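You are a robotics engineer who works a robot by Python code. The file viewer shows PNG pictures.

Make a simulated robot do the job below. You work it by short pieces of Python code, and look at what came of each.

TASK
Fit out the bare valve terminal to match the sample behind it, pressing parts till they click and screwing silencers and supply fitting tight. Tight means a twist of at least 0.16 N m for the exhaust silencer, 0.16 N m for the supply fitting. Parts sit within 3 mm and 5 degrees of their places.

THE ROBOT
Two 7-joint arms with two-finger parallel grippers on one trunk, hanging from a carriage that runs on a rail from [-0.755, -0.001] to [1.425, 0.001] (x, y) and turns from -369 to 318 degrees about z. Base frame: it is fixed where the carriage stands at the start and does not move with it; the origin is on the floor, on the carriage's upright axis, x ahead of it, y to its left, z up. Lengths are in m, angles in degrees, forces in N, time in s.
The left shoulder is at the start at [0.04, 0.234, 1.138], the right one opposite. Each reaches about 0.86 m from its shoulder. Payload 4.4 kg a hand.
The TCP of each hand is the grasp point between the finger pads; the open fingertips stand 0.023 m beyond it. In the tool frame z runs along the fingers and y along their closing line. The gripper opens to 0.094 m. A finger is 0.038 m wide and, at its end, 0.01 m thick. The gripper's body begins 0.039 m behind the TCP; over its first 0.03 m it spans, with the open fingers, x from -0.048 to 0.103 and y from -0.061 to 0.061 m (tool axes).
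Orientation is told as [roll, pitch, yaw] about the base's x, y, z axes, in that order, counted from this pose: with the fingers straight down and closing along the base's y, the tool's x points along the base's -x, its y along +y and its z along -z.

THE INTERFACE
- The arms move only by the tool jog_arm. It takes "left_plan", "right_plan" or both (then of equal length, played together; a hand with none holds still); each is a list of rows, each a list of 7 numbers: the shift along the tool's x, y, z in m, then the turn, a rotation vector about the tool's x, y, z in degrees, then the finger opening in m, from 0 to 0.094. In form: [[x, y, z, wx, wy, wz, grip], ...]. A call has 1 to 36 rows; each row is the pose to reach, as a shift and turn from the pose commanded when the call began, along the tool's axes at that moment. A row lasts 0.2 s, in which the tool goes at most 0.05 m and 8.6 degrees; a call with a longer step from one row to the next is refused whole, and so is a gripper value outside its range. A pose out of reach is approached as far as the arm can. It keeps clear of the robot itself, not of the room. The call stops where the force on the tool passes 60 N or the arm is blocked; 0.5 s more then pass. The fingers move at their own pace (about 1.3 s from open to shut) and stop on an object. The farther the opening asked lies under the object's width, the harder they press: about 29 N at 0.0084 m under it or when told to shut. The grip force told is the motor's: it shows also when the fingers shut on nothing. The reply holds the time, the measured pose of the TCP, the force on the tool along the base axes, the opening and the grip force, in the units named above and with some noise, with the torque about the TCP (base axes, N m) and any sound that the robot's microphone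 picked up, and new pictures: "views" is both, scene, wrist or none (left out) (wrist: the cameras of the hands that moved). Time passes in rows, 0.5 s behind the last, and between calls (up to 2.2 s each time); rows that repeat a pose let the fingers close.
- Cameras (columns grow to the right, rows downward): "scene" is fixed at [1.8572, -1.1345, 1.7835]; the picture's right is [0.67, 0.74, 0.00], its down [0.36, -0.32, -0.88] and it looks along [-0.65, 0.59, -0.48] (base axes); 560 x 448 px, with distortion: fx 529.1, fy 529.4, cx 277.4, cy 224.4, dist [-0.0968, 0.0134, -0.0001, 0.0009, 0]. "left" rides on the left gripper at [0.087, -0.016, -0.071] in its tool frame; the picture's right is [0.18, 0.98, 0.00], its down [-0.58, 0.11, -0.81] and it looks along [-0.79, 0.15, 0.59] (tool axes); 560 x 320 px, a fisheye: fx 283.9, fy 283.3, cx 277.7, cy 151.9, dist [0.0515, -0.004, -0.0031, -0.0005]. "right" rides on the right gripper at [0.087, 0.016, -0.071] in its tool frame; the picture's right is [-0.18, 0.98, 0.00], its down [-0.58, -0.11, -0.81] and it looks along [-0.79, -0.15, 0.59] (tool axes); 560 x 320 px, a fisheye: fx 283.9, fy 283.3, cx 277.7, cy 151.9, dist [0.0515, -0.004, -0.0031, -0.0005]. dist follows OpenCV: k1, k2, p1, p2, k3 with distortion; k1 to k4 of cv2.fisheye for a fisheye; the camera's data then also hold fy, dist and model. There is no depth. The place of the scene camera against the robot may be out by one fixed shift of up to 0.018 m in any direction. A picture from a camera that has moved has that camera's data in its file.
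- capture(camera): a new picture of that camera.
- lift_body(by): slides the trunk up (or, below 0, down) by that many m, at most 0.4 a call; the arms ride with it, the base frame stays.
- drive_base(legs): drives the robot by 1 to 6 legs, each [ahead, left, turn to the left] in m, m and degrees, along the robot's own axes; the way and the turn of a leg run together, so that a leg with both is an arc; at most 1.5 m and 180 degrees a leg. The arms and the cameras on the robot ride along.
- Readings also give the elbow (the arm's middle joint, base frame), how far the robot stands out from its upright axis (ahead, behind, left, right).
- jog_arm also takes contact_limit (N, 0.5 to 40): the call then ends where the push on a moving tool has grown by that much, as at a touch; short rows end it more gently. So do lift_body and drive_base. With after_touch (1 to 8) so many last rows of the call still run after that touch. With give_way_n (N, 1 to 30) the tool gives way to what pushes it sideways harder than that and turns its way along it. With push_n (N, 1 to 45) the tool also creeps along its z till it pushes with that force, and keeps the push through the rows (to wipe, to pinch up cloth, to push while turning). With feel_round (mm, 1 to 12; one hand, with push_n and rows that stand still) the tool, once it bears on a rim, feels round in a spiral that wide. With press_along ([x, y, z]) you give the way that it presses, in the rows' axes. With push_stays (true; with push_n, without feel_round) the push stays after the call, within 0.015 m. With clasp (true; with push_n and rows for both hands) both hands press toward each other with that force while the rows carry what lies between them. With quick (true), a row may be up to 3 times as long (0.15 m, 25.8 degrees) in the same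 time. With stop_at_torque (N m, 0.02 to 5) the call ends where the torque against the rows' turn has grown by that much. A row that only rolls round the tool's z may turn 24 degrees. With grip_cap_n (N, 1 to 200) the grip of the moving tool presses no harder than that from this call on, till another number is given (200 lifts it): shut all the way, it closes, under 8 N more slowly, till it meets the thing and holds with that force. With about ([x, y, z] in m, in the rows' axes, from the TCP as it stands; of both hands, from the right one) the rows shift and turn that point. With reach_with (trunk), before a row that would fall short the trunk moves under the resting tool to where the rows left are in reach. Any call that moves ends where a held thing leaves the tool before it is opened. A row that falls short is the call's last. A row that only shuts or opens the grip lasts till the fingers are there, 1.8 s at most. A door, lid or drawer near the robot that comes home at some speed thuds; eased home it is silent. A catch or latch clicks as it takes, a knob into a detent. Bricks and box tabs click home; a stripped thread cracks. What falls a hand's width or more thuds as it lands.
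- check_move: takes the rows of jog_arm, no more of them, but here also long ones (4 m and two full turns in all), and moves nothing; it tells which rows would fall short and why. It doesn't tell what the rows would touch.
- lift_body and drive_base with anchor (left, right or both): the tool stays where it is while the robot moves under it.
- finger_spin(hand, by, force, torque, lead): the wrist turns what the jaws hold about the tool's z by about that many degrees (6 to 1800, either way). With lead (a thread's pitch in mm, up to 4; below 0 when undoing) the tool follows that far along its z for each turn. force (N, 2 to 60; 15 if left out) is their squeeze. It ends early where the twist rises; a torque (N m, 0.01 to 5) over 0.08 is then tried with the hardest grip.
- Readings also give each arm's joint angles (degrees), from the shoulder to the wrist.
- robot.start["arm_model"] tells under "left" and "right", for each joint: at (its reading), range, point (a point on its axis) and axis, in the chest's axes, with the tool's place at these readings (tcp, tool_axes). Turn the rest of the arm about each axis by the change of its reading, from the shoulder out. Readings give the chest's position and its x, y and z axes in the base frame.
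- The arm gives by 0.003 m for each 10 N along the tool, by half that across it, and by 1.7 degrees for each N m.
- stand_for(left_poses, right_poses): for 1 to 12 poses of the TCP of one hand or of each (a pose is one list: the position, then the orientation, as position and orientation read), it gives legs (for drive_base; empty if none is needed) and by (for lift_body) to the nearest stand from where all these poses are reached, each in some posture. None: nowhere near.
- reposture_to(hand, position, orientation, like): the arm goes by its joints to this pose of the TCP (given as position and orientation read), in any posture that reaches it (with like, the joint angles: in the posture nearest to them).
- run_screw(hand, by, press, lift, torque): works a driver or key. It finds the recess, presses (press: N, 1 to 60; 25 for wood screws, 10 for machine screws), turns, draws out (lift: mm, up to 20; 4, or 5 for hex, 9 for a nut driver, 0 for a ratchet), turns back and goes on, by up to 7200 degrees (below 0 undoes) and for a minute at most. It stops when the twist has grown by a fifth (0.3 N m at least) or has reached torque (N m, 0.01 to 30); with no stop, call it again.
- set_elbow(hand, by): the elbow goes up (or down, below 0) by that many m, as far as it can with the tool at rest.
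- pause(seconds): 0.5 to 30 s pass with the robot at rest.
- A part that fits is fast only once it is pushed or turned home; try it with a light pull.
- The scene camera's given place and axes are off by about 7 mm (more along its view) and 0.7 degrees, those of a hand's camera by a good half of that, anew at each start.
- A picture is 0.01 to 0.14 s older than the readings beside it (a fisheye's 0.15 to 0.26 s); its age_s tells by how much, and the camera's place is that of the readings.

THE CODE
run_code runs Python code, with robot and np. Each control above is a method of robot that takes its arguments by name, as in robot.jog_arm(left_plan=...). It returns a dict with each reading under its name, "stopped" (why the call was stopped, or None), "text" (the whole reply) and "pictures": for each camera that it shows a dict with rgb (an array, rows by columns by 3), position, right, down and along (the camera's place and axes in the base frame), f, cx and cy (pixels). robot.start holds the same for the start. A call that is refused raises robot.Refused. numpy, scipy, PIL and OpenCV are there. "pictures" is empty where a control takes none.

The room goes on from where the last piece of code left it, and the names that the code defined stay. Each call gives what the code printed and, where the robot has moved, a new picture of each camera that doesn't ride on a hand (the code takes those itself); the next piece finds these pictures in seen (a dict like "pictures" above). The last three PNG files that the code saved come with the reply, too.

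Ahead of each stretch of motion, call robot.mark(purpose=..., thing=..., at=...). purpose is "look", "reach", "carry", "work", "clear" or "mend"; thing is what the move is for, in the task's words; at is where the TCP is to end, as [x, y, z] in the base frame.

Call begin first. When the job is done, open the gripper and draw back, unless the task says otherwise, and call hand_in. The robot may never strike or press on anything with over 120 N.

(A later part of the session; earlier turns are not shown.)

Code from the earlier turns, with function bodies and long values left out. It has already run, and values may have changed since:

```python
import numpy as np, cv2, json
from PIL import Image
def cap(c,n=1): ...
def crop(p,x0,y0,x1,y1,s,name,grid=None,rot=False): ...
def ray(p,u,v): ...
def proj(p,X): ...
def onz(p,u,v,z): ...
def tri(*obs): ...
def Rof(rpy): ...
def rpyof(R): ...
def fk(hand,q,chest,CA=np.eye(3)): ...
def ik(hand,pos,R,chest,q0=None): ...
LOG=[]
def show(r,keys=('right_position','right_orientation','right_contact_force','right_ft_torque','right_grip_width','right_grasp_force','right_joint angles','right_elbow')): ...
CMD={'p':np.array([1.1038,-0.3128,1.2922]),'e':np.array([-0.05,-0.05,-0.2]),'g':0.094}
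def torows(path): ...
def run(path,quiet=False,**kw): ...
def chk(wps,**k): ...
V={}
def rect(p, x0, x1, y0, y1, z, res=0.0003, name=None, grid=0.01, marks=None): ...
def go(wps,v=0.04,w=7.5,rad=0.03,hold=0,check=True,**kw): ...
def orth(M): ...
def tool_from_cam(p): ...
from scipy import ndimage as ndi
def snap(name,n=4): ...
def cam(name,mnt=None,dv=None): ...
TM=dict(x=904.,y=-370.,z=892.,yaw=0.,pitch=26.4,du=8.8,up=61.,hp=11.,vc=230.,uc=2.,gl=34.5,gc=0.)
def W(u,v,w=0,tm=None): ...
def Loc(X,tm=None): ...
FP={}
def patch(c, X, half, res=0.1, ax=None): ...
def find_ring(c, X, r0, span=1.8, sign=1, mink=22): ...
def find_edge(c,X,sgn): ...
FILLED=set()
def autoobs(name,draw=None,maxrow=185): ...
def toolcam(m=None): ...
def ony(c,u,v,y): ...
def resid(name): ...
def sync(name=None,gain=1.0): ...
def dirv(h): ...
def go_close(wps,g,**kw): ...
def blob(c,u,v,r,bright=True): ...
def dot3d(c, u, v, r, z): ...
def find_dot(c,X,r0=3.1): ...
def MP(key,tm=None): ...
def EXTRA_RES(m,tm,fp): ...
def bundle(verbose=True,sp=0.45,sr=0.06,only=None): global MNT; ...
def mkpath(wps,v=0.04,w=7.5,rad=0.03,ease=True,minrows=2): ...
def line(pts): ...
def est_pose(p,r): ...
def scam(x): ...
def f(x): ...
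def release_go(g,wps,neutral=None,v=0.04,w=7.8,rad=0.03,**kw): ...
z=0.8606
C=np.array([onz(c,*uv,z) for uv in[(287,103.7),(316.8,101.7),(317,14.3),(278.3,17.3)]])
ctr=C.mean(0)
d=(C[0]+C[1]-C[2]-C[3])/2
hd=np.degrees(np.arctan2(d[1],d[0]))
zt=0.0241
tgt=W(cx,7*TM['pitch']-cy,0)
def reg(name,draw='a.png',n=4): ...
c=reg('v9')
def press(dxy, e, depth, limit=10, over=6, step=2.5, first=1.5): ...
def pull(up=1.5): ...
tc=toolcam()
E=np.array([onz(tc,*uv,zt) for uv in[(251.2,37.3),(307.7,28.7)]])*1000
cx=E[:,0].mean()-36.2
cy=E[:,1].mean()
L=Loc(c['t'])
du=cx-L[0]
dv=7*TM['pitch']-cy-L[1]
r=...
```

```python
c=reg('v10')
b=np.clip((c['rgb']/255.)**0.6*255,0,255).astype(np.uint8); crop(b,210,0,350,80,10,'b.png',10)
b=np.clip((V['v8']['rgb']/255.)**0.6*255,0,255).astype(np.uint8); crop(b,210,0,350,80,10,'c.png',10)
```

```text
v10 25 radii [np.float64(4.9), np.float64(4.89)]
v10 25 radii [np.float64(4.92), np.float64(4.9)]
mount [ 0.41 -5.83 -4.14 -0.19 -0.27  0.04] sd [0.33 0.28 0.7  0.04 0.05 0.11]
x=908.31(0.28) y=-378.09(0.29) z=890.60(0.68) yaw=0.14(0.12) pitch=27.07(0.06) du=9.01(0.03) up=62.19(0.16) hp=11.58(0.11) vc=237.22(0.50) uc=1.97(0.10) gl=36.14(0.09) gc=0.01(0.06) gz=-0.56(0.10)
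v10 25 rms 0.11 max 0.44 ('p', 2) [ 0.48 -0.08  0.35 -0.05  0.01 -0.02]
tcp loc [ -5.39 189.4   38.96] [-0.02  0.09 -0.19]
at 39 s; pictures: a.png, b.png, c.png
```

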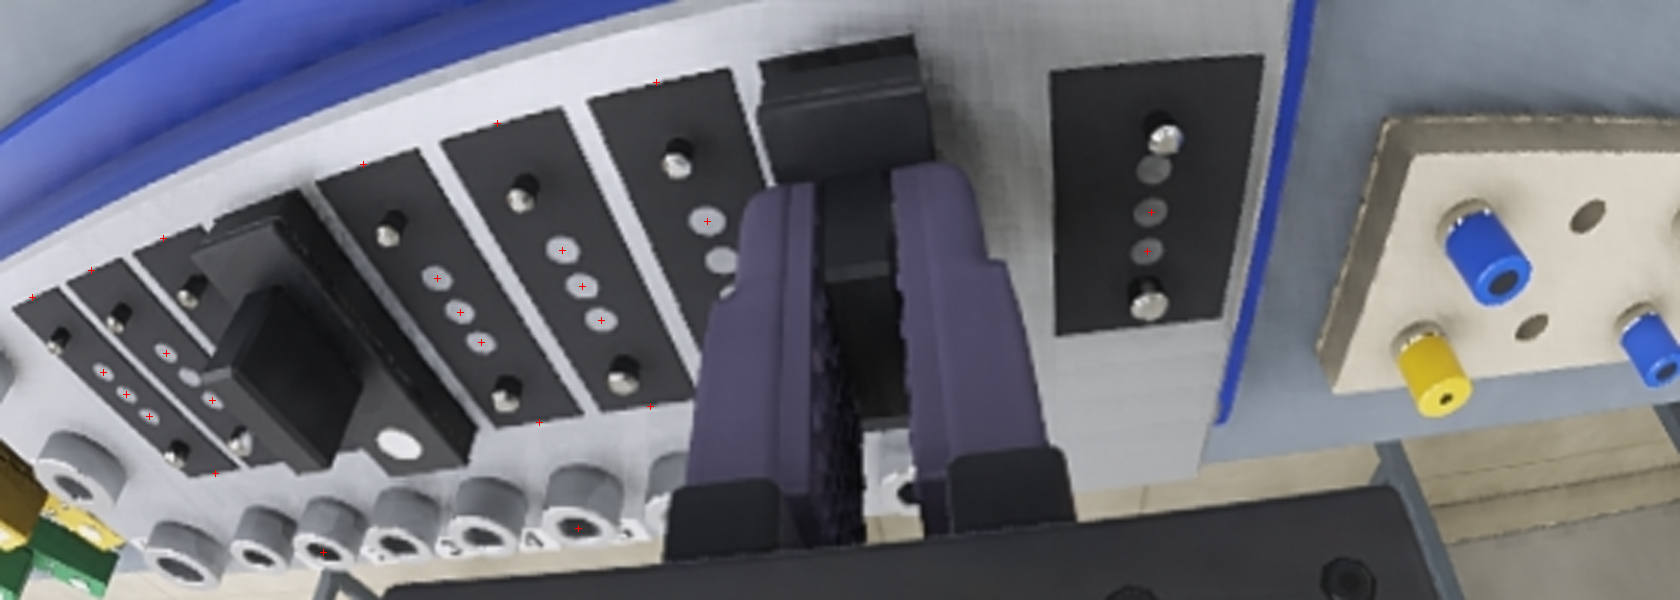

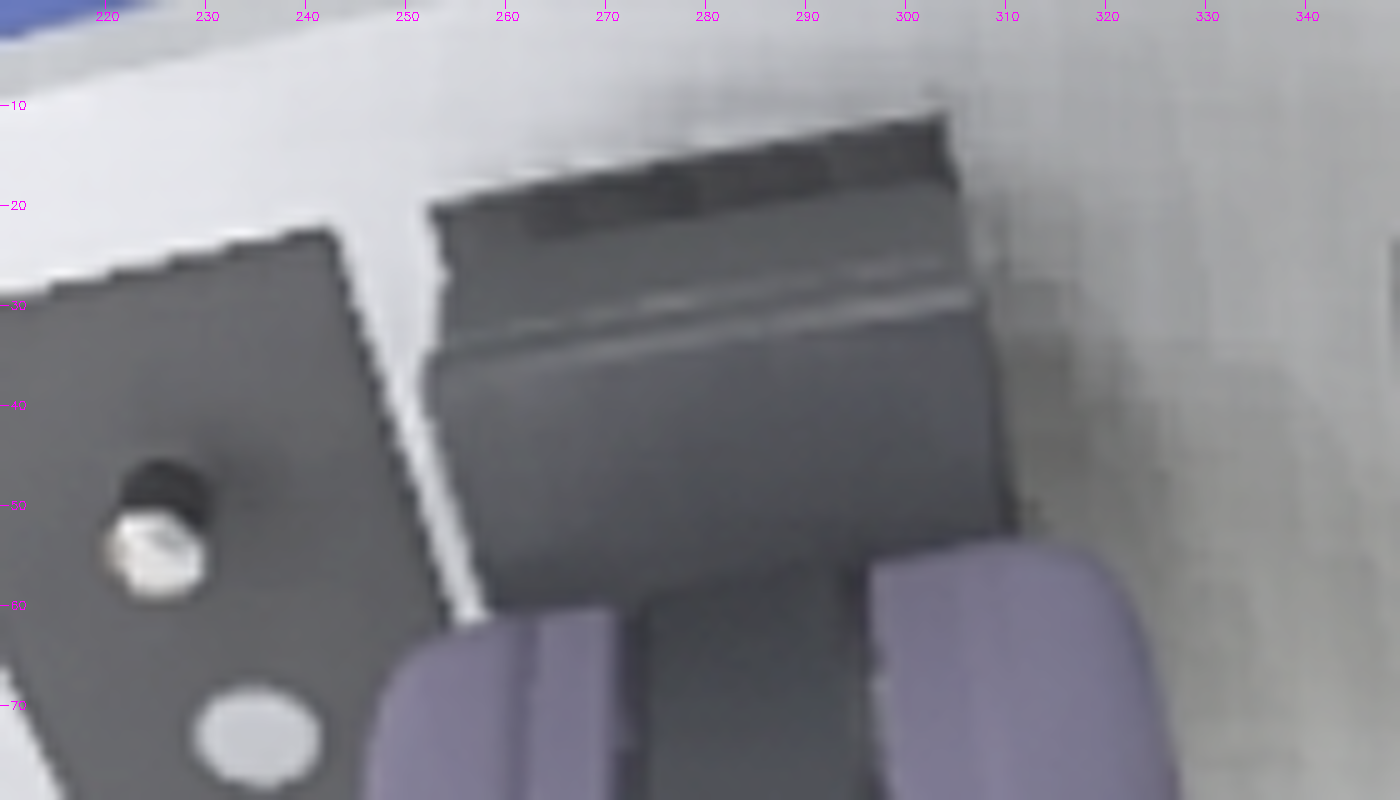

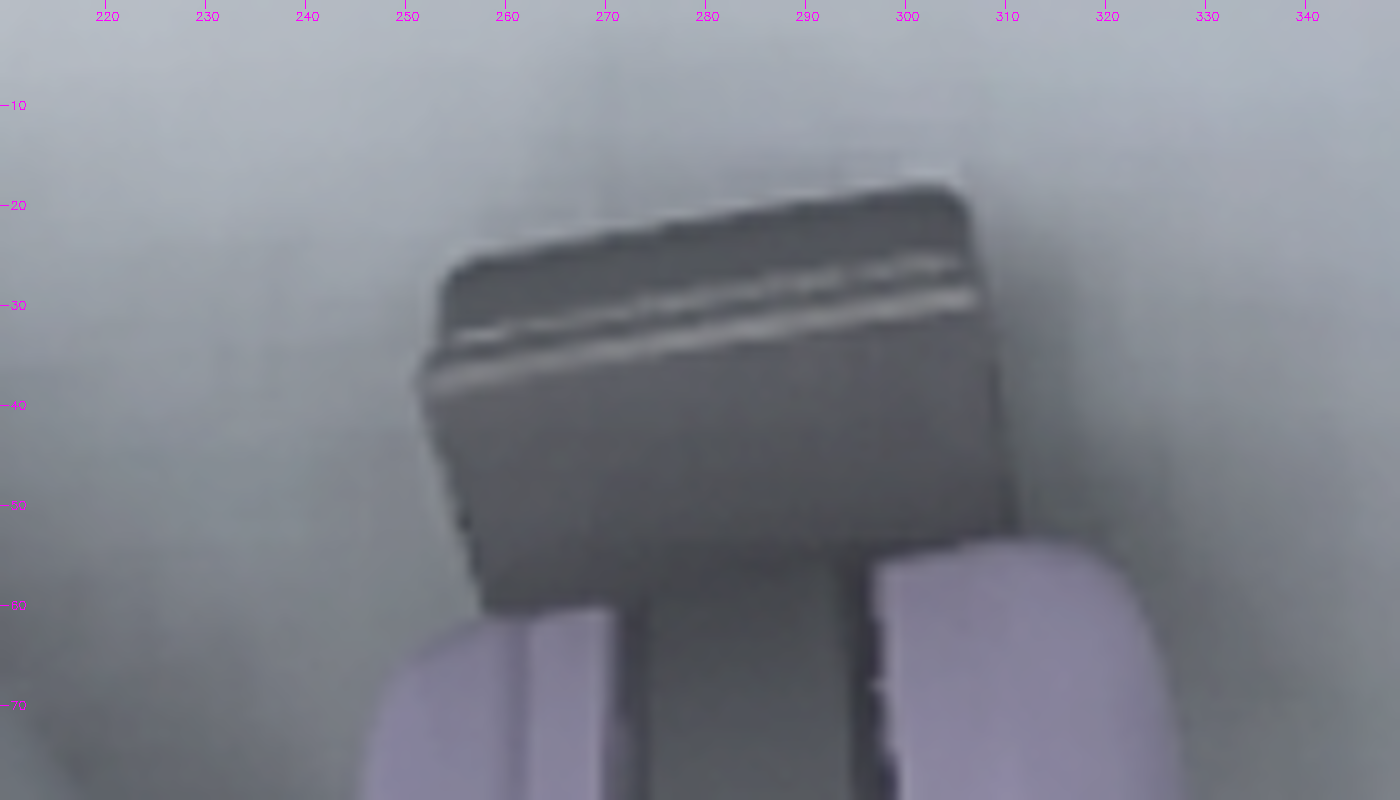

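```python
def overlay(c,segs,box,s,name,gamma=1.0):
    x0,y0,x1,y1=box; im=np.clip((c['rgb']/255.)**gamma*255,0,255).astype(np.uint8)
    a=cv2.resize(im[y0:y1,x0:x1],None,fx=s,fy=s,interpolation=cv2.INTER_CUBIC)
    for seg in segs:
        A,B=seg[:2]; col=seg[2] if len(seg)>2 else (255,0,0)
        P=proj(c,np.linspace(A,B,12)); P=((P-[x0,y0]+.5)*s-.5)
        cv2.polylines(a,[np.round(P*16).astype(np.int32)],False,col,1,cv2.LINE_AA,4)
    for x in range((x0//10+1)*10,x1,10):
        X=int((x-x0+0.5)*s); cv2.line(a,(X,0),(X,8),(255,0,255),1); cv2.putText(a,str(x),(X-10,20),0,0.4,(255,0,255),1)
    for y in range((y0//10+1)*10,y1,10):
        Y=int((y-y0+0.5)*s); cv2.line(a,(0,Y),(8,Y),(255,0,255),1); cv2.putText(a,str(y),(10,Y+4),0,0.4,(255,0,255),1)
    Image.fromarray(a).save(name)
def boxsegs(F,u0,u1,v0,v1,w0,w1,col=(255,0,0)):
    S=[]
    for w in {w0,w1}:
        q=[F(u0,v0,w),F(u1,v0,w),F(u1,v1,w),F(u0,v1,w)]; S+=[(q[i],q[(i+1)%4],col) for i in range(4)]
    if w0!=w1: S+=[(F(u,v,w0),F(u,v,w1),col) for u in(u0,u1) for v in(v0,v1)]
    return S
def SF(i): return lambda u,v,w: W(u,v+(i-1)*TM['pitch'],w)
c=cam('v10'); c6=cam('v6')
overlay(c,boxsegs(SF(4),-36,36,-11.4,11.4,10.3,10.3),(55,55,175,170),8,'a.png',.6)
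overlay(c,boxsegs(SF(8),-36,36,-11.4,11.4,-.56,14.8),(230,0,330,80),12,'b.png',.6)
tc=toolcam(); tc['rgb']=c6['rgb']
for z in(0.0234,0.024):
    Xd,rd=dot3d(tc,279,37,17,z); print('v6 dot',Loc(c6['t']+c6['R']@Xd),rd)
X,rd=dot3d(c,133,148,9,W(0,0,10.6)[2]); print(Loc(X),rd); X,rd=dot3d(cam('v9'),135,140,9,W(0,0,10.6)[2]); print(Loc(X),rd)
d6=proj(c6,c6['t']+c6['R']@Xd); X,e=tri((c6,*d6),(c,*proj(c,dot3d(c,133,148,9,W(0,0,10.6)[2])[0]))); print('tri',Loc(X),e)
c3=cam('v3'); z=FP['b_dot'][2]; print(z)
```

```text
v6 dot [24.5998 81.1132 11.4087] 5.047901440705156
v6 dot [24.2453 81.1727 10.8081] 5.0786387494793805
[24.0836 80.9654 10.6   ] 5.249783385837675
[24.2076 81.038  10.6   ] 5.307504355839699
tri [24.0713 81.1142 10.6356] [0.1, 0.1]
0.8604399976642303
at 39 s; pictures: a.png, b.png
```

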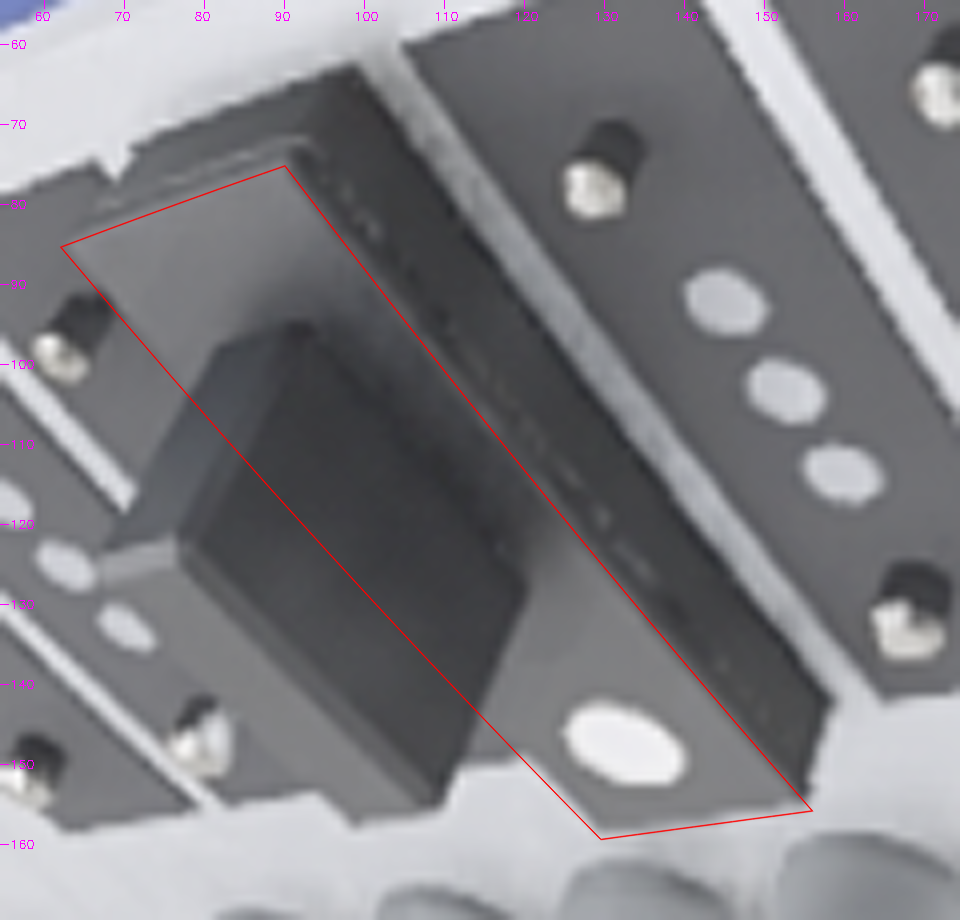

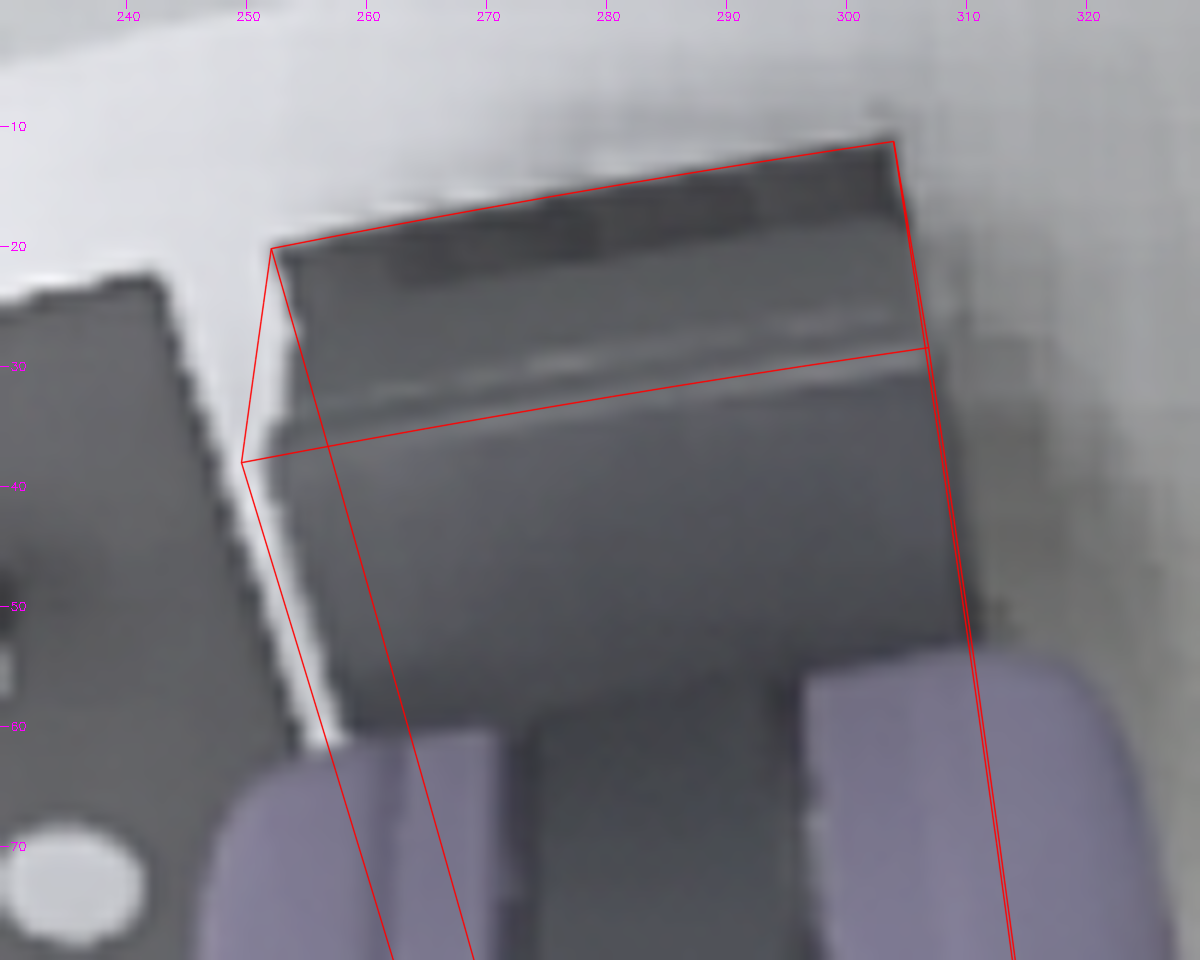

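```python
ZT=0.8492
tc=toolcam(); c8=cam('v8'); zb=c8['t'][2]-ZT; print('bottom z_tool',zb)
for uv,z in [((278,21.3),zb),((279,33.0),zb-0.0098),((251.5,37.3),zb-0.0095),((307.7,28.7),zb-0.0095)]:
    X=onz(tc,*uv,z); print((X*1000).round(2),Loc(c['t']+c['R']@X).round(2))
```

```text
bottom z_tool 0.035454310858118454
[29.83 -0.12 35.45] [-35.28 189.43   3.56]
[29.65  0.2  25.65] [-35.09 189.76  13.36]
[ 29.7  -11.03  25.95] [-35.19 178.53  13.06]
[29.48 11.65 25.95] [-34.85 201.21  13.05]
at 39 s; pictures: none, as the robot has not moved
```

```python
sync('v10'); CMD['p'][2]=CMD['last']['right_position'][2]
robot.mark(purpose='work',thing='second blanking plate',at=(CMD['p']+[-0.001,-0.00035,-0.004]).tolist())
r=press((-1.0,-0.35),[0,0,TM['yaw']],4,first=-0.7,over=7,step=2.2)
if r.get('heard'): r,pn=pull()
```

```text
press: stopped in row 6 (right hand): | heard snap | loc [ -6.1 189.2  34.7] [0.0, -0.1, 0.3] F [-0.3, 0.1, 0.1] T [0.01, -0.03, -0.01] gw 0.0093
pull: dz 0.0 F [3.2, 2.1, -6.0] heard None
at 41 s; pictures: scene
```

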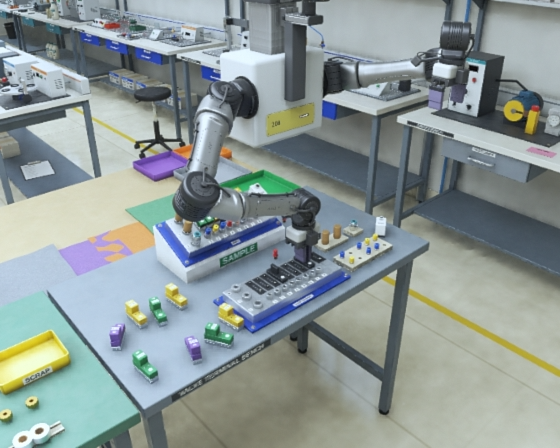

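```python
c=cam('v10')
for uv in[(349.8,24),(421,18.3),(407.3,106),(352,112)]: print(Loc(onz(c,*uv,W(0,0,-.56)[2])).round(1))
c=cam('v9')
for uv in[(348.2,17.3),(417.3,12.3),(403.8,98.5),(350,104.5)]: print(Loc(onz(c,*uv,W(0,0,-.56)[2])).round(1))
cR1=cam('R1'); print('bottom',[onz(cR1,*uv,ZT) for uv in[(483.5,67.5),(501.5,56)]])
for z in(0.895,0.9): print(z,[onz(cR1,*uv,z) for uv in[(492,78.3),(510.3,67.5),(512.7,75.5),(495.5,86.8)]])
crop(V['R0'],470,30,560,150,9,'a.png',10)
crop(V['v9'],420,20,560,150,8,'b.png',10)
```

```text
[-26.8 220.4  -0.6]
[-26.8 254.2  -0.6]
[ 31.6 255.   -0.6]
[ 31.5 220.9  -0.6]
[-26.8 220.4  -0.6]
[-26.9 254.3  -0.6]
[ 30.9 254.5  -0.6]
[ 31.3 220.7  -0.6]
bottom [array([0.9079, 0.148 , 0.8492]), array([0.872 , 0.1926, 0.8492])]
0.895 [array([0.9044, 0.1473, 0.895 ]), array([0.8717, 0.1915, 0.895 ]), array([0.8983, 0.2116, 0.895 ]), array([0.9344, 0.1707, 0.895 ])]
0.9 [array([0.8998, 0.1425, 0.9   ]), array([0.8674, 0.1863, 0.9   ]), array([0.8937, 0.2062, 0.9   ]), array([0.9294, 0.1657, 0.9   ])]
at 41 s; pictures: a.png, b.png
```

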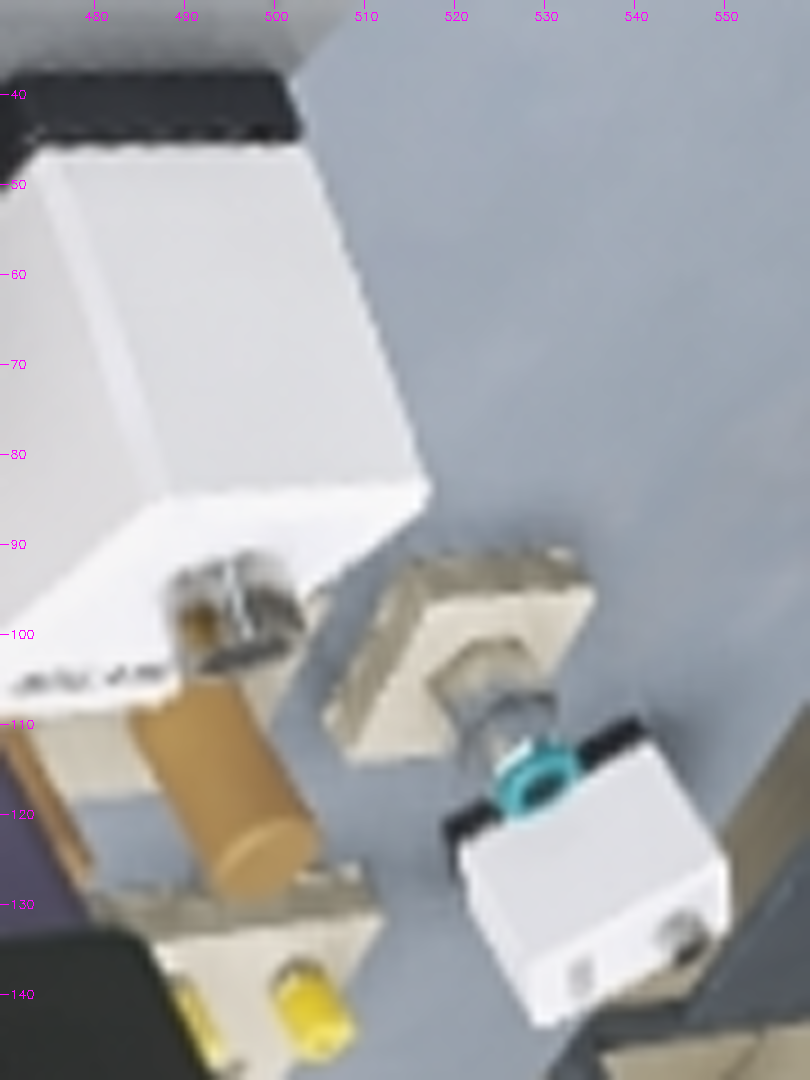

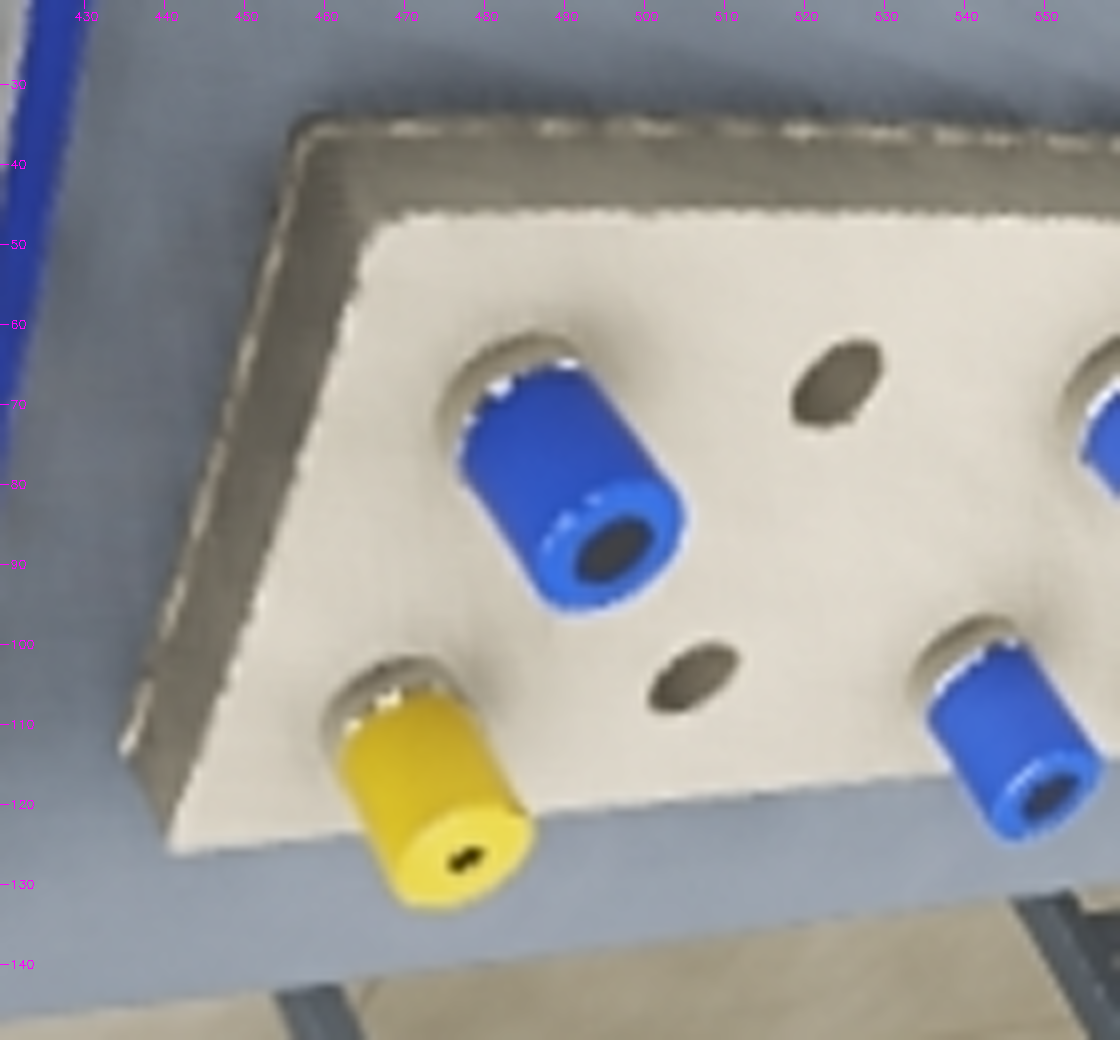

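```python
ctr=np.array([0.9032,0.181,0]); hd=-51.2
pre=ctr-0.03*dirv(hd); pre[2]=0.94
robot.mark(purpose='reach',thing='bus node',at=pre.tolist())
release_go(0.02,[(pn+[0,0,0.05],None,None),([0.885,0.1,0.975],[0,0,-40],0.056),(pre,[0,0,hd],None)],neutral=pn,rad=0.03)
c=snap('v11',4); print(c['t'],rpyof(c['R'])); crop(c,0,0,560,200,3,'a.png',20); crop(c,190,0,390,150,7,'b.png',10)
```

```text
stopped: None t 45.1
position=[0.8832, 0.2037, 0.9409]; orientation=[0.0, -0.1, -51.3]; contact_force=[0.4, -0.1, -0.2]; ft_torque=[0.02, 0.06, -0.03]; grip_width=0.0554; grasp_force=0.0; joint angles=[52.9, -12.6, -89.7, 81.9, 52.9, -93.1, 144.5]; elbow=[0.8765, -0.122, 1.1068]
EXTRA {"right joints allow a turn about the tool's z of": [40.0, -320.0]}
  meas-cmd mm [-1.2 -0.7  0.9]
[0.8832 0.2035 0.9404] [ -0.0012  -0.111  -51.2733]
at 45 s; pictures: scene, a.png, b.png
```

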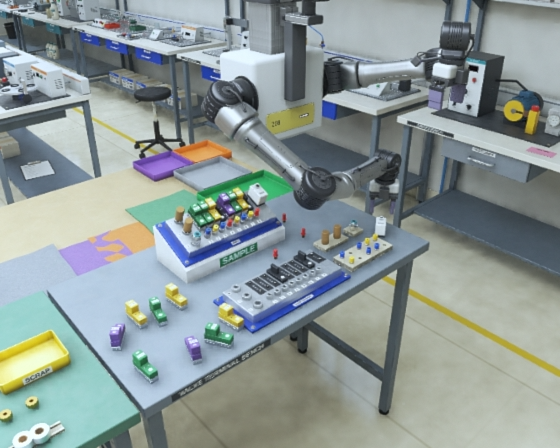

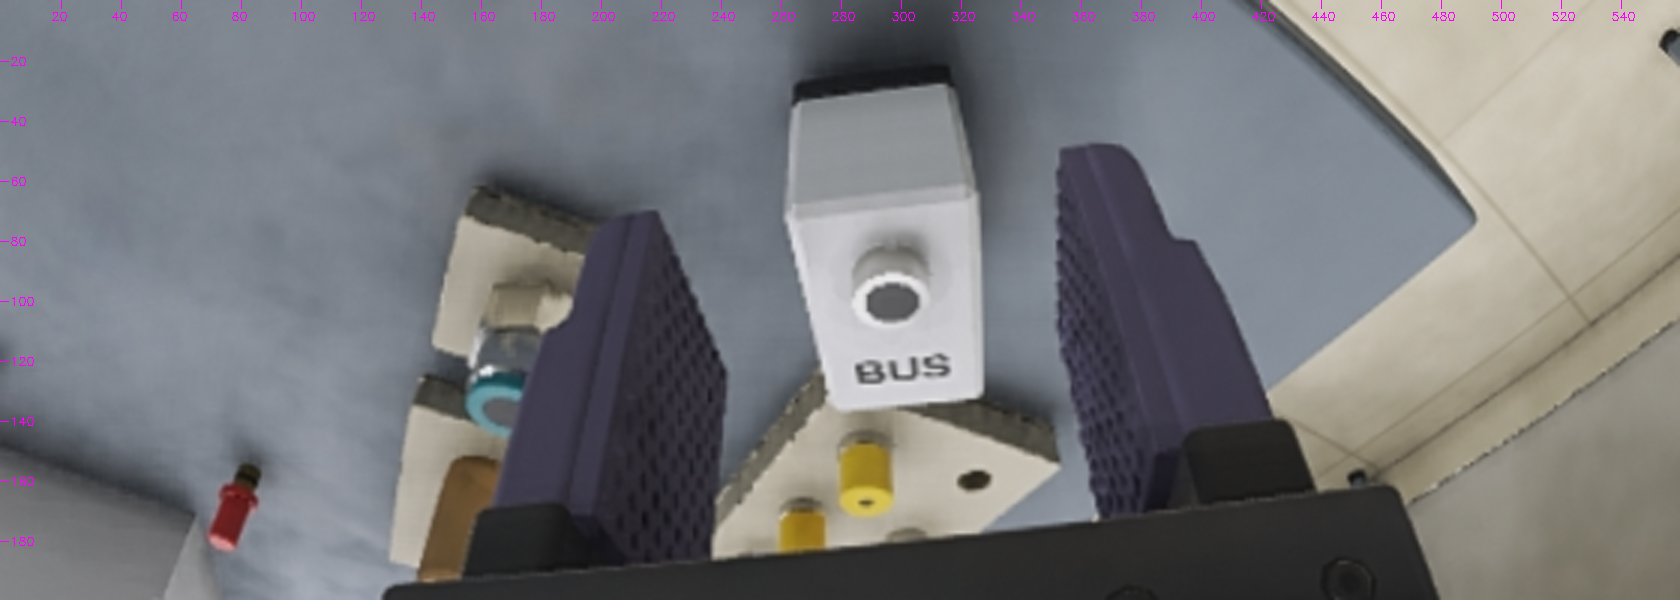

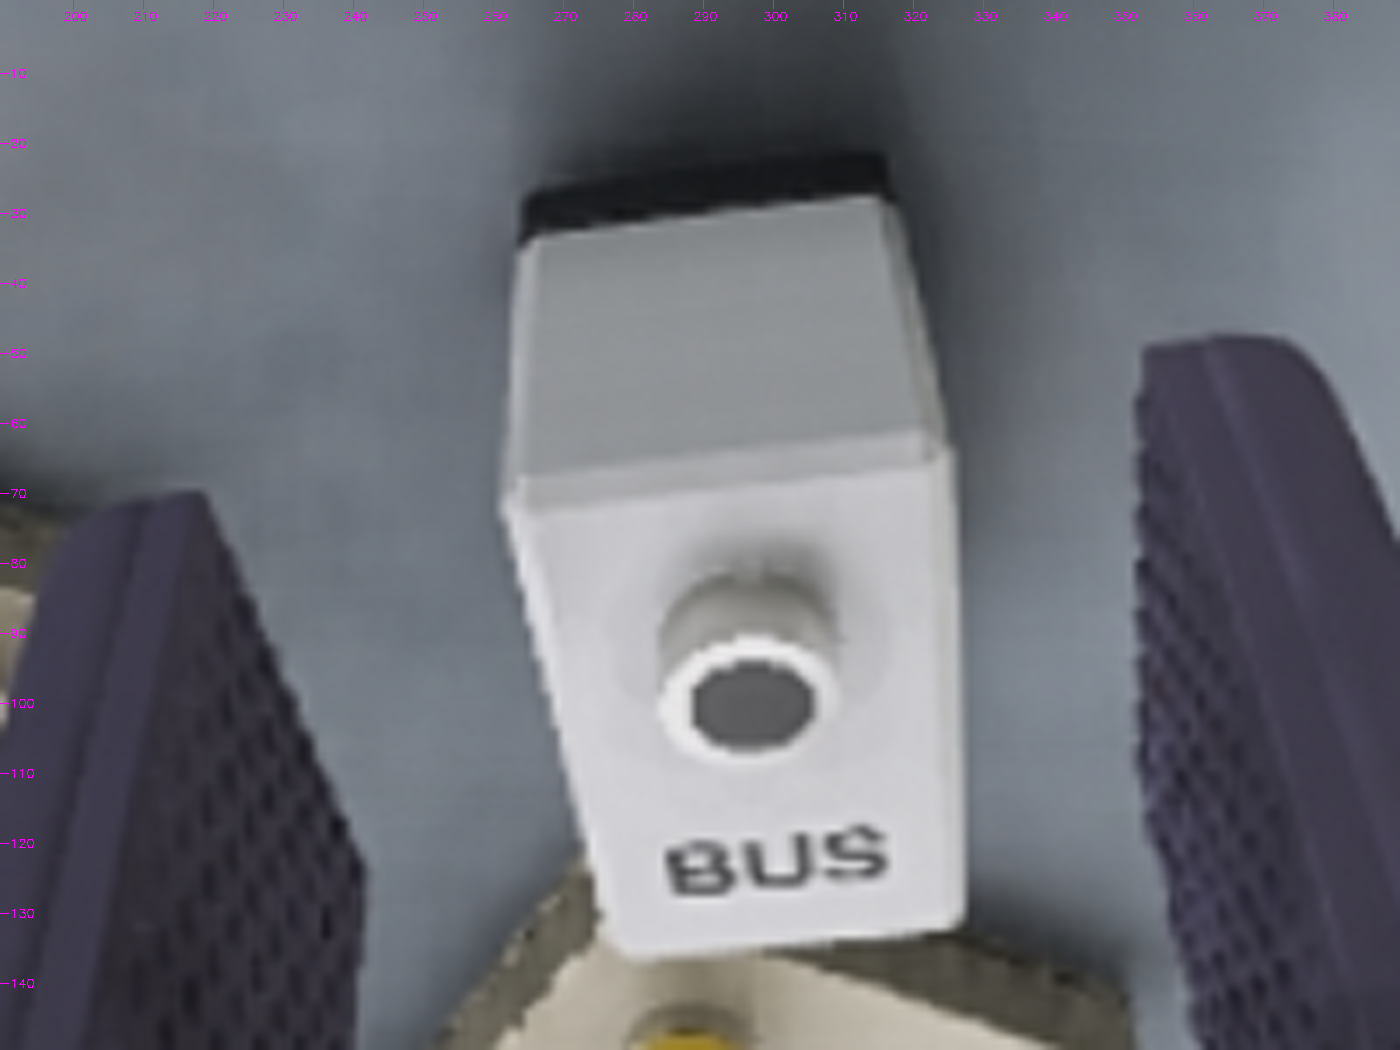

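```python
c=cam('v11')
B=np.array([onz(c,*uv,ZT) for uv in[(264,27),(316,21)]]); print(B,np.linalg.norm(B[0]-B[1]))
for z in(0.892,0.894,0.896):
    C=np.array([onz(c,*uv,z) for uv in[(277,137.3),(327.5,131.5),(326,63),(261,71)]]); ctr=C.mean(0); d=(C[0]+C[1]-C[2]-C[3])/2; hd=np.degrees(np.arctan2(d[1],d[0]))
    print(z,ctr,np.linalg.norm(d),np.linalg.norm(C[0]-C[1]),np.linalg.norm(C[2]-C[3]),hd,(B.mean(0)-ctr)@dirv(hd))
ctr=B.mean(0)+0.0287*dirv(hd); print(ctr)
sync('v11',0.8)
tgt=ctr.copy(); tgt[2]=ZT+0.041
robot.mark(purpose='reach',thing='bus node',at=tgt.tolist())
go_close([(tgt+[0,0,0.03],[0,0,hd],0.05),(tgt,None,None)],0.0,v=0.028,rad=0.015)
c=snap('v12',4); print(c['t'],rpyof(c['R'])); overlay(c,[],(190,0,380,140),7,'a.png',.7)
```

```text
[[0.8727 0.1928 0.8492]
 [0.8997 0.2126 0.8492]] 0.03348861086086558
0.892 [0.905  0.1771 0.892 ] 0.057908695338722914 0.03499520984793058 0.035150179753035415 -53.61423004527979 -0.031797720142531065
0.894 [0.9039 0.1787 0.894 ] 0.05697008442535495 0.03442799130351784 0.03458044938473634 -53.6142300452797 -0.029818144817832182
0.896 [0.9028 0.1803 0.896 ] 0.05603147351198685 0.033860772759105096 0.034010719016437346 -53.61423004527985 -0.02783856949313321
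[0.9032 0.1796 0.8492]
stopped: None t 47.2
position=[0.9036, 0.1804, 0.8913]; orientation=[0.0, -0.2, -53.4]; contact_force=[0.6, -0.3, 0.2]; ft_torque=[-0.02, 0.01, 0.02]; grip_width=0.0335; grasp_force=29.2; joint angles=[50.8, -9.4, -91.6, 77.9, 51.0, -87.3, 142.1]; elbow=[0.8676, -0.144, 1.091]
EXTRA {"right joints allow a turn about the tool's z of": [40.0, -320.0]}
  meas-cmd mm [0.4 0.8 1.1]
[0.904  0.1798 0.891 ] [ -0.0155  -0.1844 -53.3483]
at 47 s; pictures: scene, a.png
```

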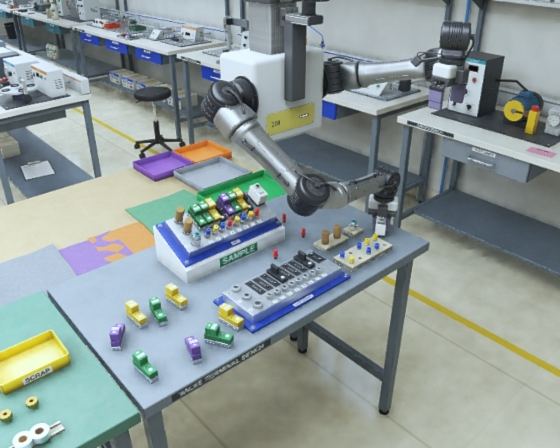

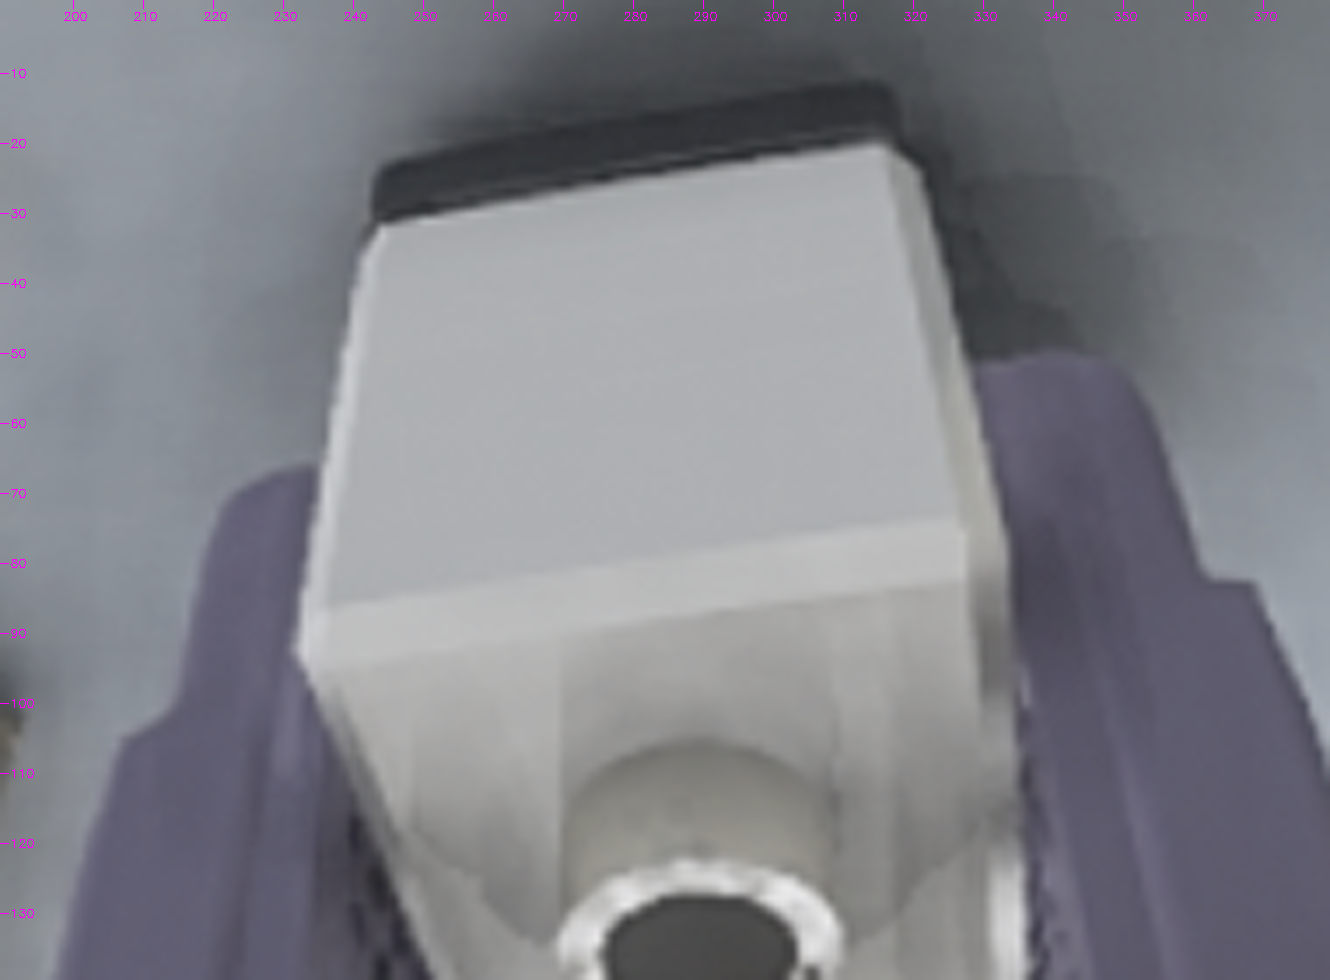

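```python
def edge_col(im,u,v0,v1,sign,ch=None):
    g=im.astype(float).mean(2) if ch is None else ch(im.astype(float)); pr=g[v0:v1,u-1:u+2].mean(1); x=np.arange(v0,v1); xs=np.arange(v0,v1-1,.05)
    from scipy.interpolate import CubicSpline
    d=CubicSpline(x,ndi.gaussian_filter1d(pr,.6))(xs,1)*sign; return xs[d.argmax()]
tc=toolcam(); c=cam('v12'); zb=c['t'][2]-ZT; print(zb)
for u in(252,265,280,295,308):
    v=edge_col(c['rgb'],u,6,int(26-(u-250)*.16),-1); v2=edge_col(c['rgb'],u,15,36,1); print(u,v,(onz(tc,u,v,zb)*1000).round(2),v2,(onz(tc,u,v2,zb-.007)*1000).round(2))
print([(onz(tc,*uv,zb-.007)*1000).round(2) for uv in[(242.5,31.5),(318.5,20)]],[(onz(tc,*uv,zb-.043)*1000).round(2) for uv in[(231.7,92),(333.3,77.5)]])
sync('v12',0.6)
tgt=W(2-0.3,TM['vc']-.4,0); tgt[2]=W(0,0,10)[2]+zb
robot.mark(purpose='carry',thing='bus node',at=tgt.tolist())
go([(CMD['p']+[0,0,0.085],None,None),(tgt+[0,0,0.035],[0,0,TM['yaw']],None),(tgt,None,None)],v=0.045,rad=0.035)
FILLED.add('c'); c=reg('v13')
```

```text
0.0418256564314865
252 20.999999999999947 [ 28.99 -12.04  41.83] 30.350000000000218 [ 28.02 -11.81  34.83]
265 18.499999999999957 [29.03 -6.09 41.83] 28.100000000000186 [27.97 -6.11 34.83]
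280 16.149999999999963 [28.91  0.63 41.83] 24.95000000000014 [28.26  0.44 34.83]
295 13.499999999999973 [29.05  7.33 41.83] 22.75000000000011 [28.19  6.84 34.83]
308 11.54999999999998 [29.08 13.08 41.83] 21.100000000000087 [28.08 12.35 34.83]
[array([ 28.35, -15.96,  34.83]), array([27.93, 16.79, 34.83])] [array([ 25.33, -17.57,  -1.17]), array([25.3 , 17.6 , -1.17])]
stopped: None t 50.1
position=[0.9073, -0.1419, 0.9409]; orientation=[0.2, 0.0, 0.1]; contact_force=[0.2, 0.1, -1.2]; ft_torque=[0.02, 0.01, 0.01]; grip_width=0.0335; grasp_force=29.1; joint angles=[61.0, 41.1, -96.2, 121.9, 57.8, -80.8, 84.4]; elbow=[0.851, -0.4551, 1.1697]
EXTRA {"right joints allow a turn about the tool's z of": [120.0, -280.0]}
  meas-cmd mm [-2.1 -0.6 -1.5]
v13 24 radii [np.float64(4.72), np.float64(4.91), np.float64(4.92), np.float64(4.98)]
v13 24 radii [np.float64(4.72), np.float64(4.91), np.float64(4.91), np.float64(4.97)]
mount [ 0.31 -5.86 -4.09 -0.2  -0.25  0.03] sd [0.31 0.27 0.69 0.04 0.05 0.11]
x=908.25(0.27) y=-378.05(0.28) z=890.52(0.68) yaw=0.13(0.11) pitch=27.06(0.05) du=9.01(0.03) up=62.09(0.15) hp=11.65(0.11) vc=237.14(0.46) uc=1.97(0.10) gl=36.12(0.08) gc=0.01(0.06) gz=-0.56(0.10)
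v13 24 rms 0.12 max 0.34 ('p', 4) [0.19 0.07 0.24 0.02 0.03 0.06]
tcp loc [  1.51 236.05  50.96] [0.24 0.08 0.15]
at 50 s; pictures: scene, a.png
```

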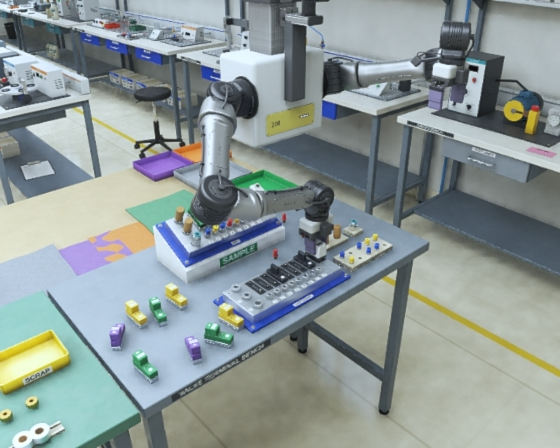

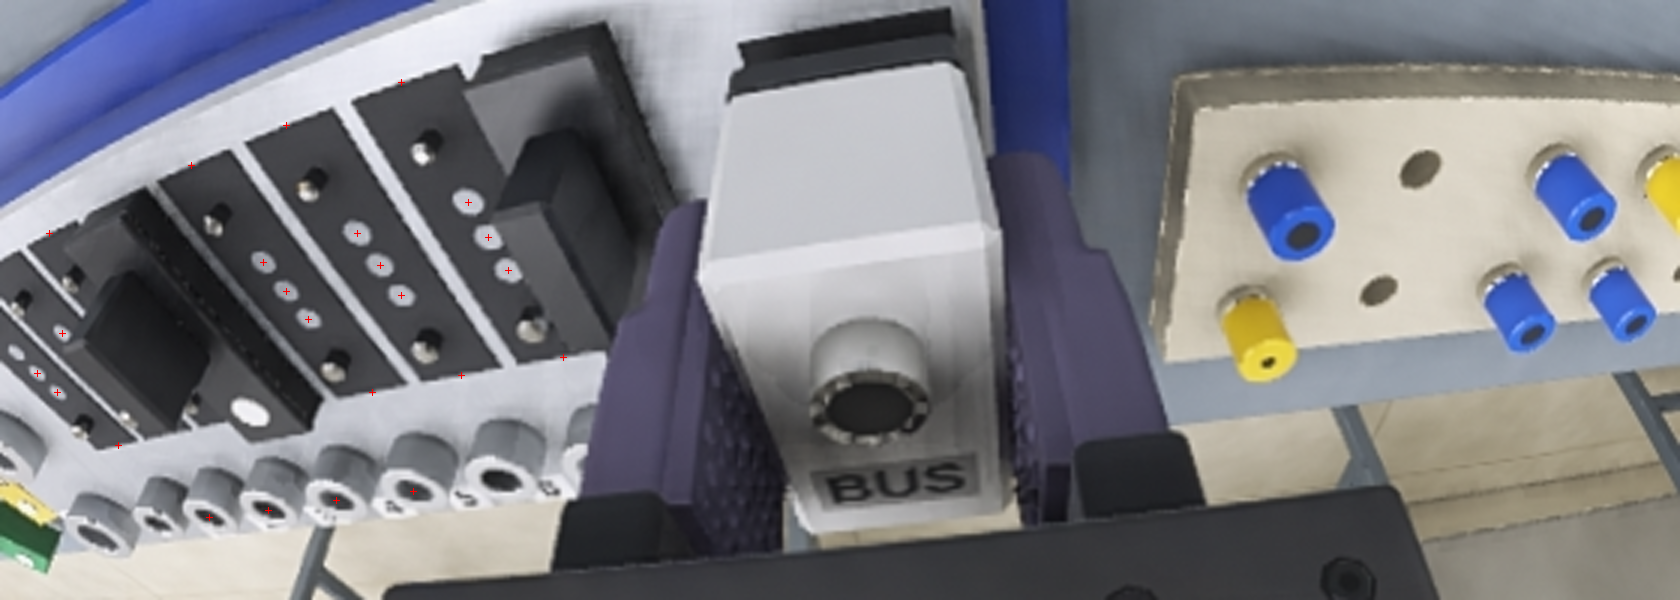

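```python
sync('v13')
robot.mark(purpose='work',thing='bus node',at=(CMD['p']+[0.0008,0.0008,-0.0097]).tolist())
r=press((0.8,0.8),[0,0,TM['yaw']],9.7,limit=14,over=9)
c=reg('v14')
if r.get('heard'): r,pn=pull()
```

```text
press: stopped in row 7 (right hand): | heard snap | loc [  1.9 235.8  42.4] [0.1, -0.1, 0.1] F [-0.6, -0.3, 0.0] T [-0.01, -0.02, 0.01] gw 0.0335
v14 19 radii [np.float64(4.57), np.float64(4.94), np.float64(4.87), np.float64(4.86)]
v14 20 radii [np.float64(4.93), np.float64(4.86), np.float64(4.81), np.float64(4.83)]
mount [ 0.33 -5.78 -4.15 -0.2  -0.25  0.07] sd [0.31 0.27 0.69 0.04 0.05 0.11]
x=908.23(0.27) y=-378.13(0.28) z=890.59(0.67) yaw=0.08(0.11) pitch=27.06(0.05) du=9.01(0.02) up=62.04(0.14) hp=11.69(0.10) vc=237.17(0.44) uc=1.96(0.10) gl=36.12(0.08) gc=0.01(0.06) gz=-0.56(0.10)
v14 20 rms 0.1 max 0.31 ('p', 5) [-0.6   0.21 -0.33  0.    0.03  0.02]
tcp loc [  1.68 236.97  42.45] [ 0.13 -0.02  0.13]
pull: dz 0.0 F [0.0, -2.5, -5.2] heard None
at 52 s; pictures: scene, a.png
```

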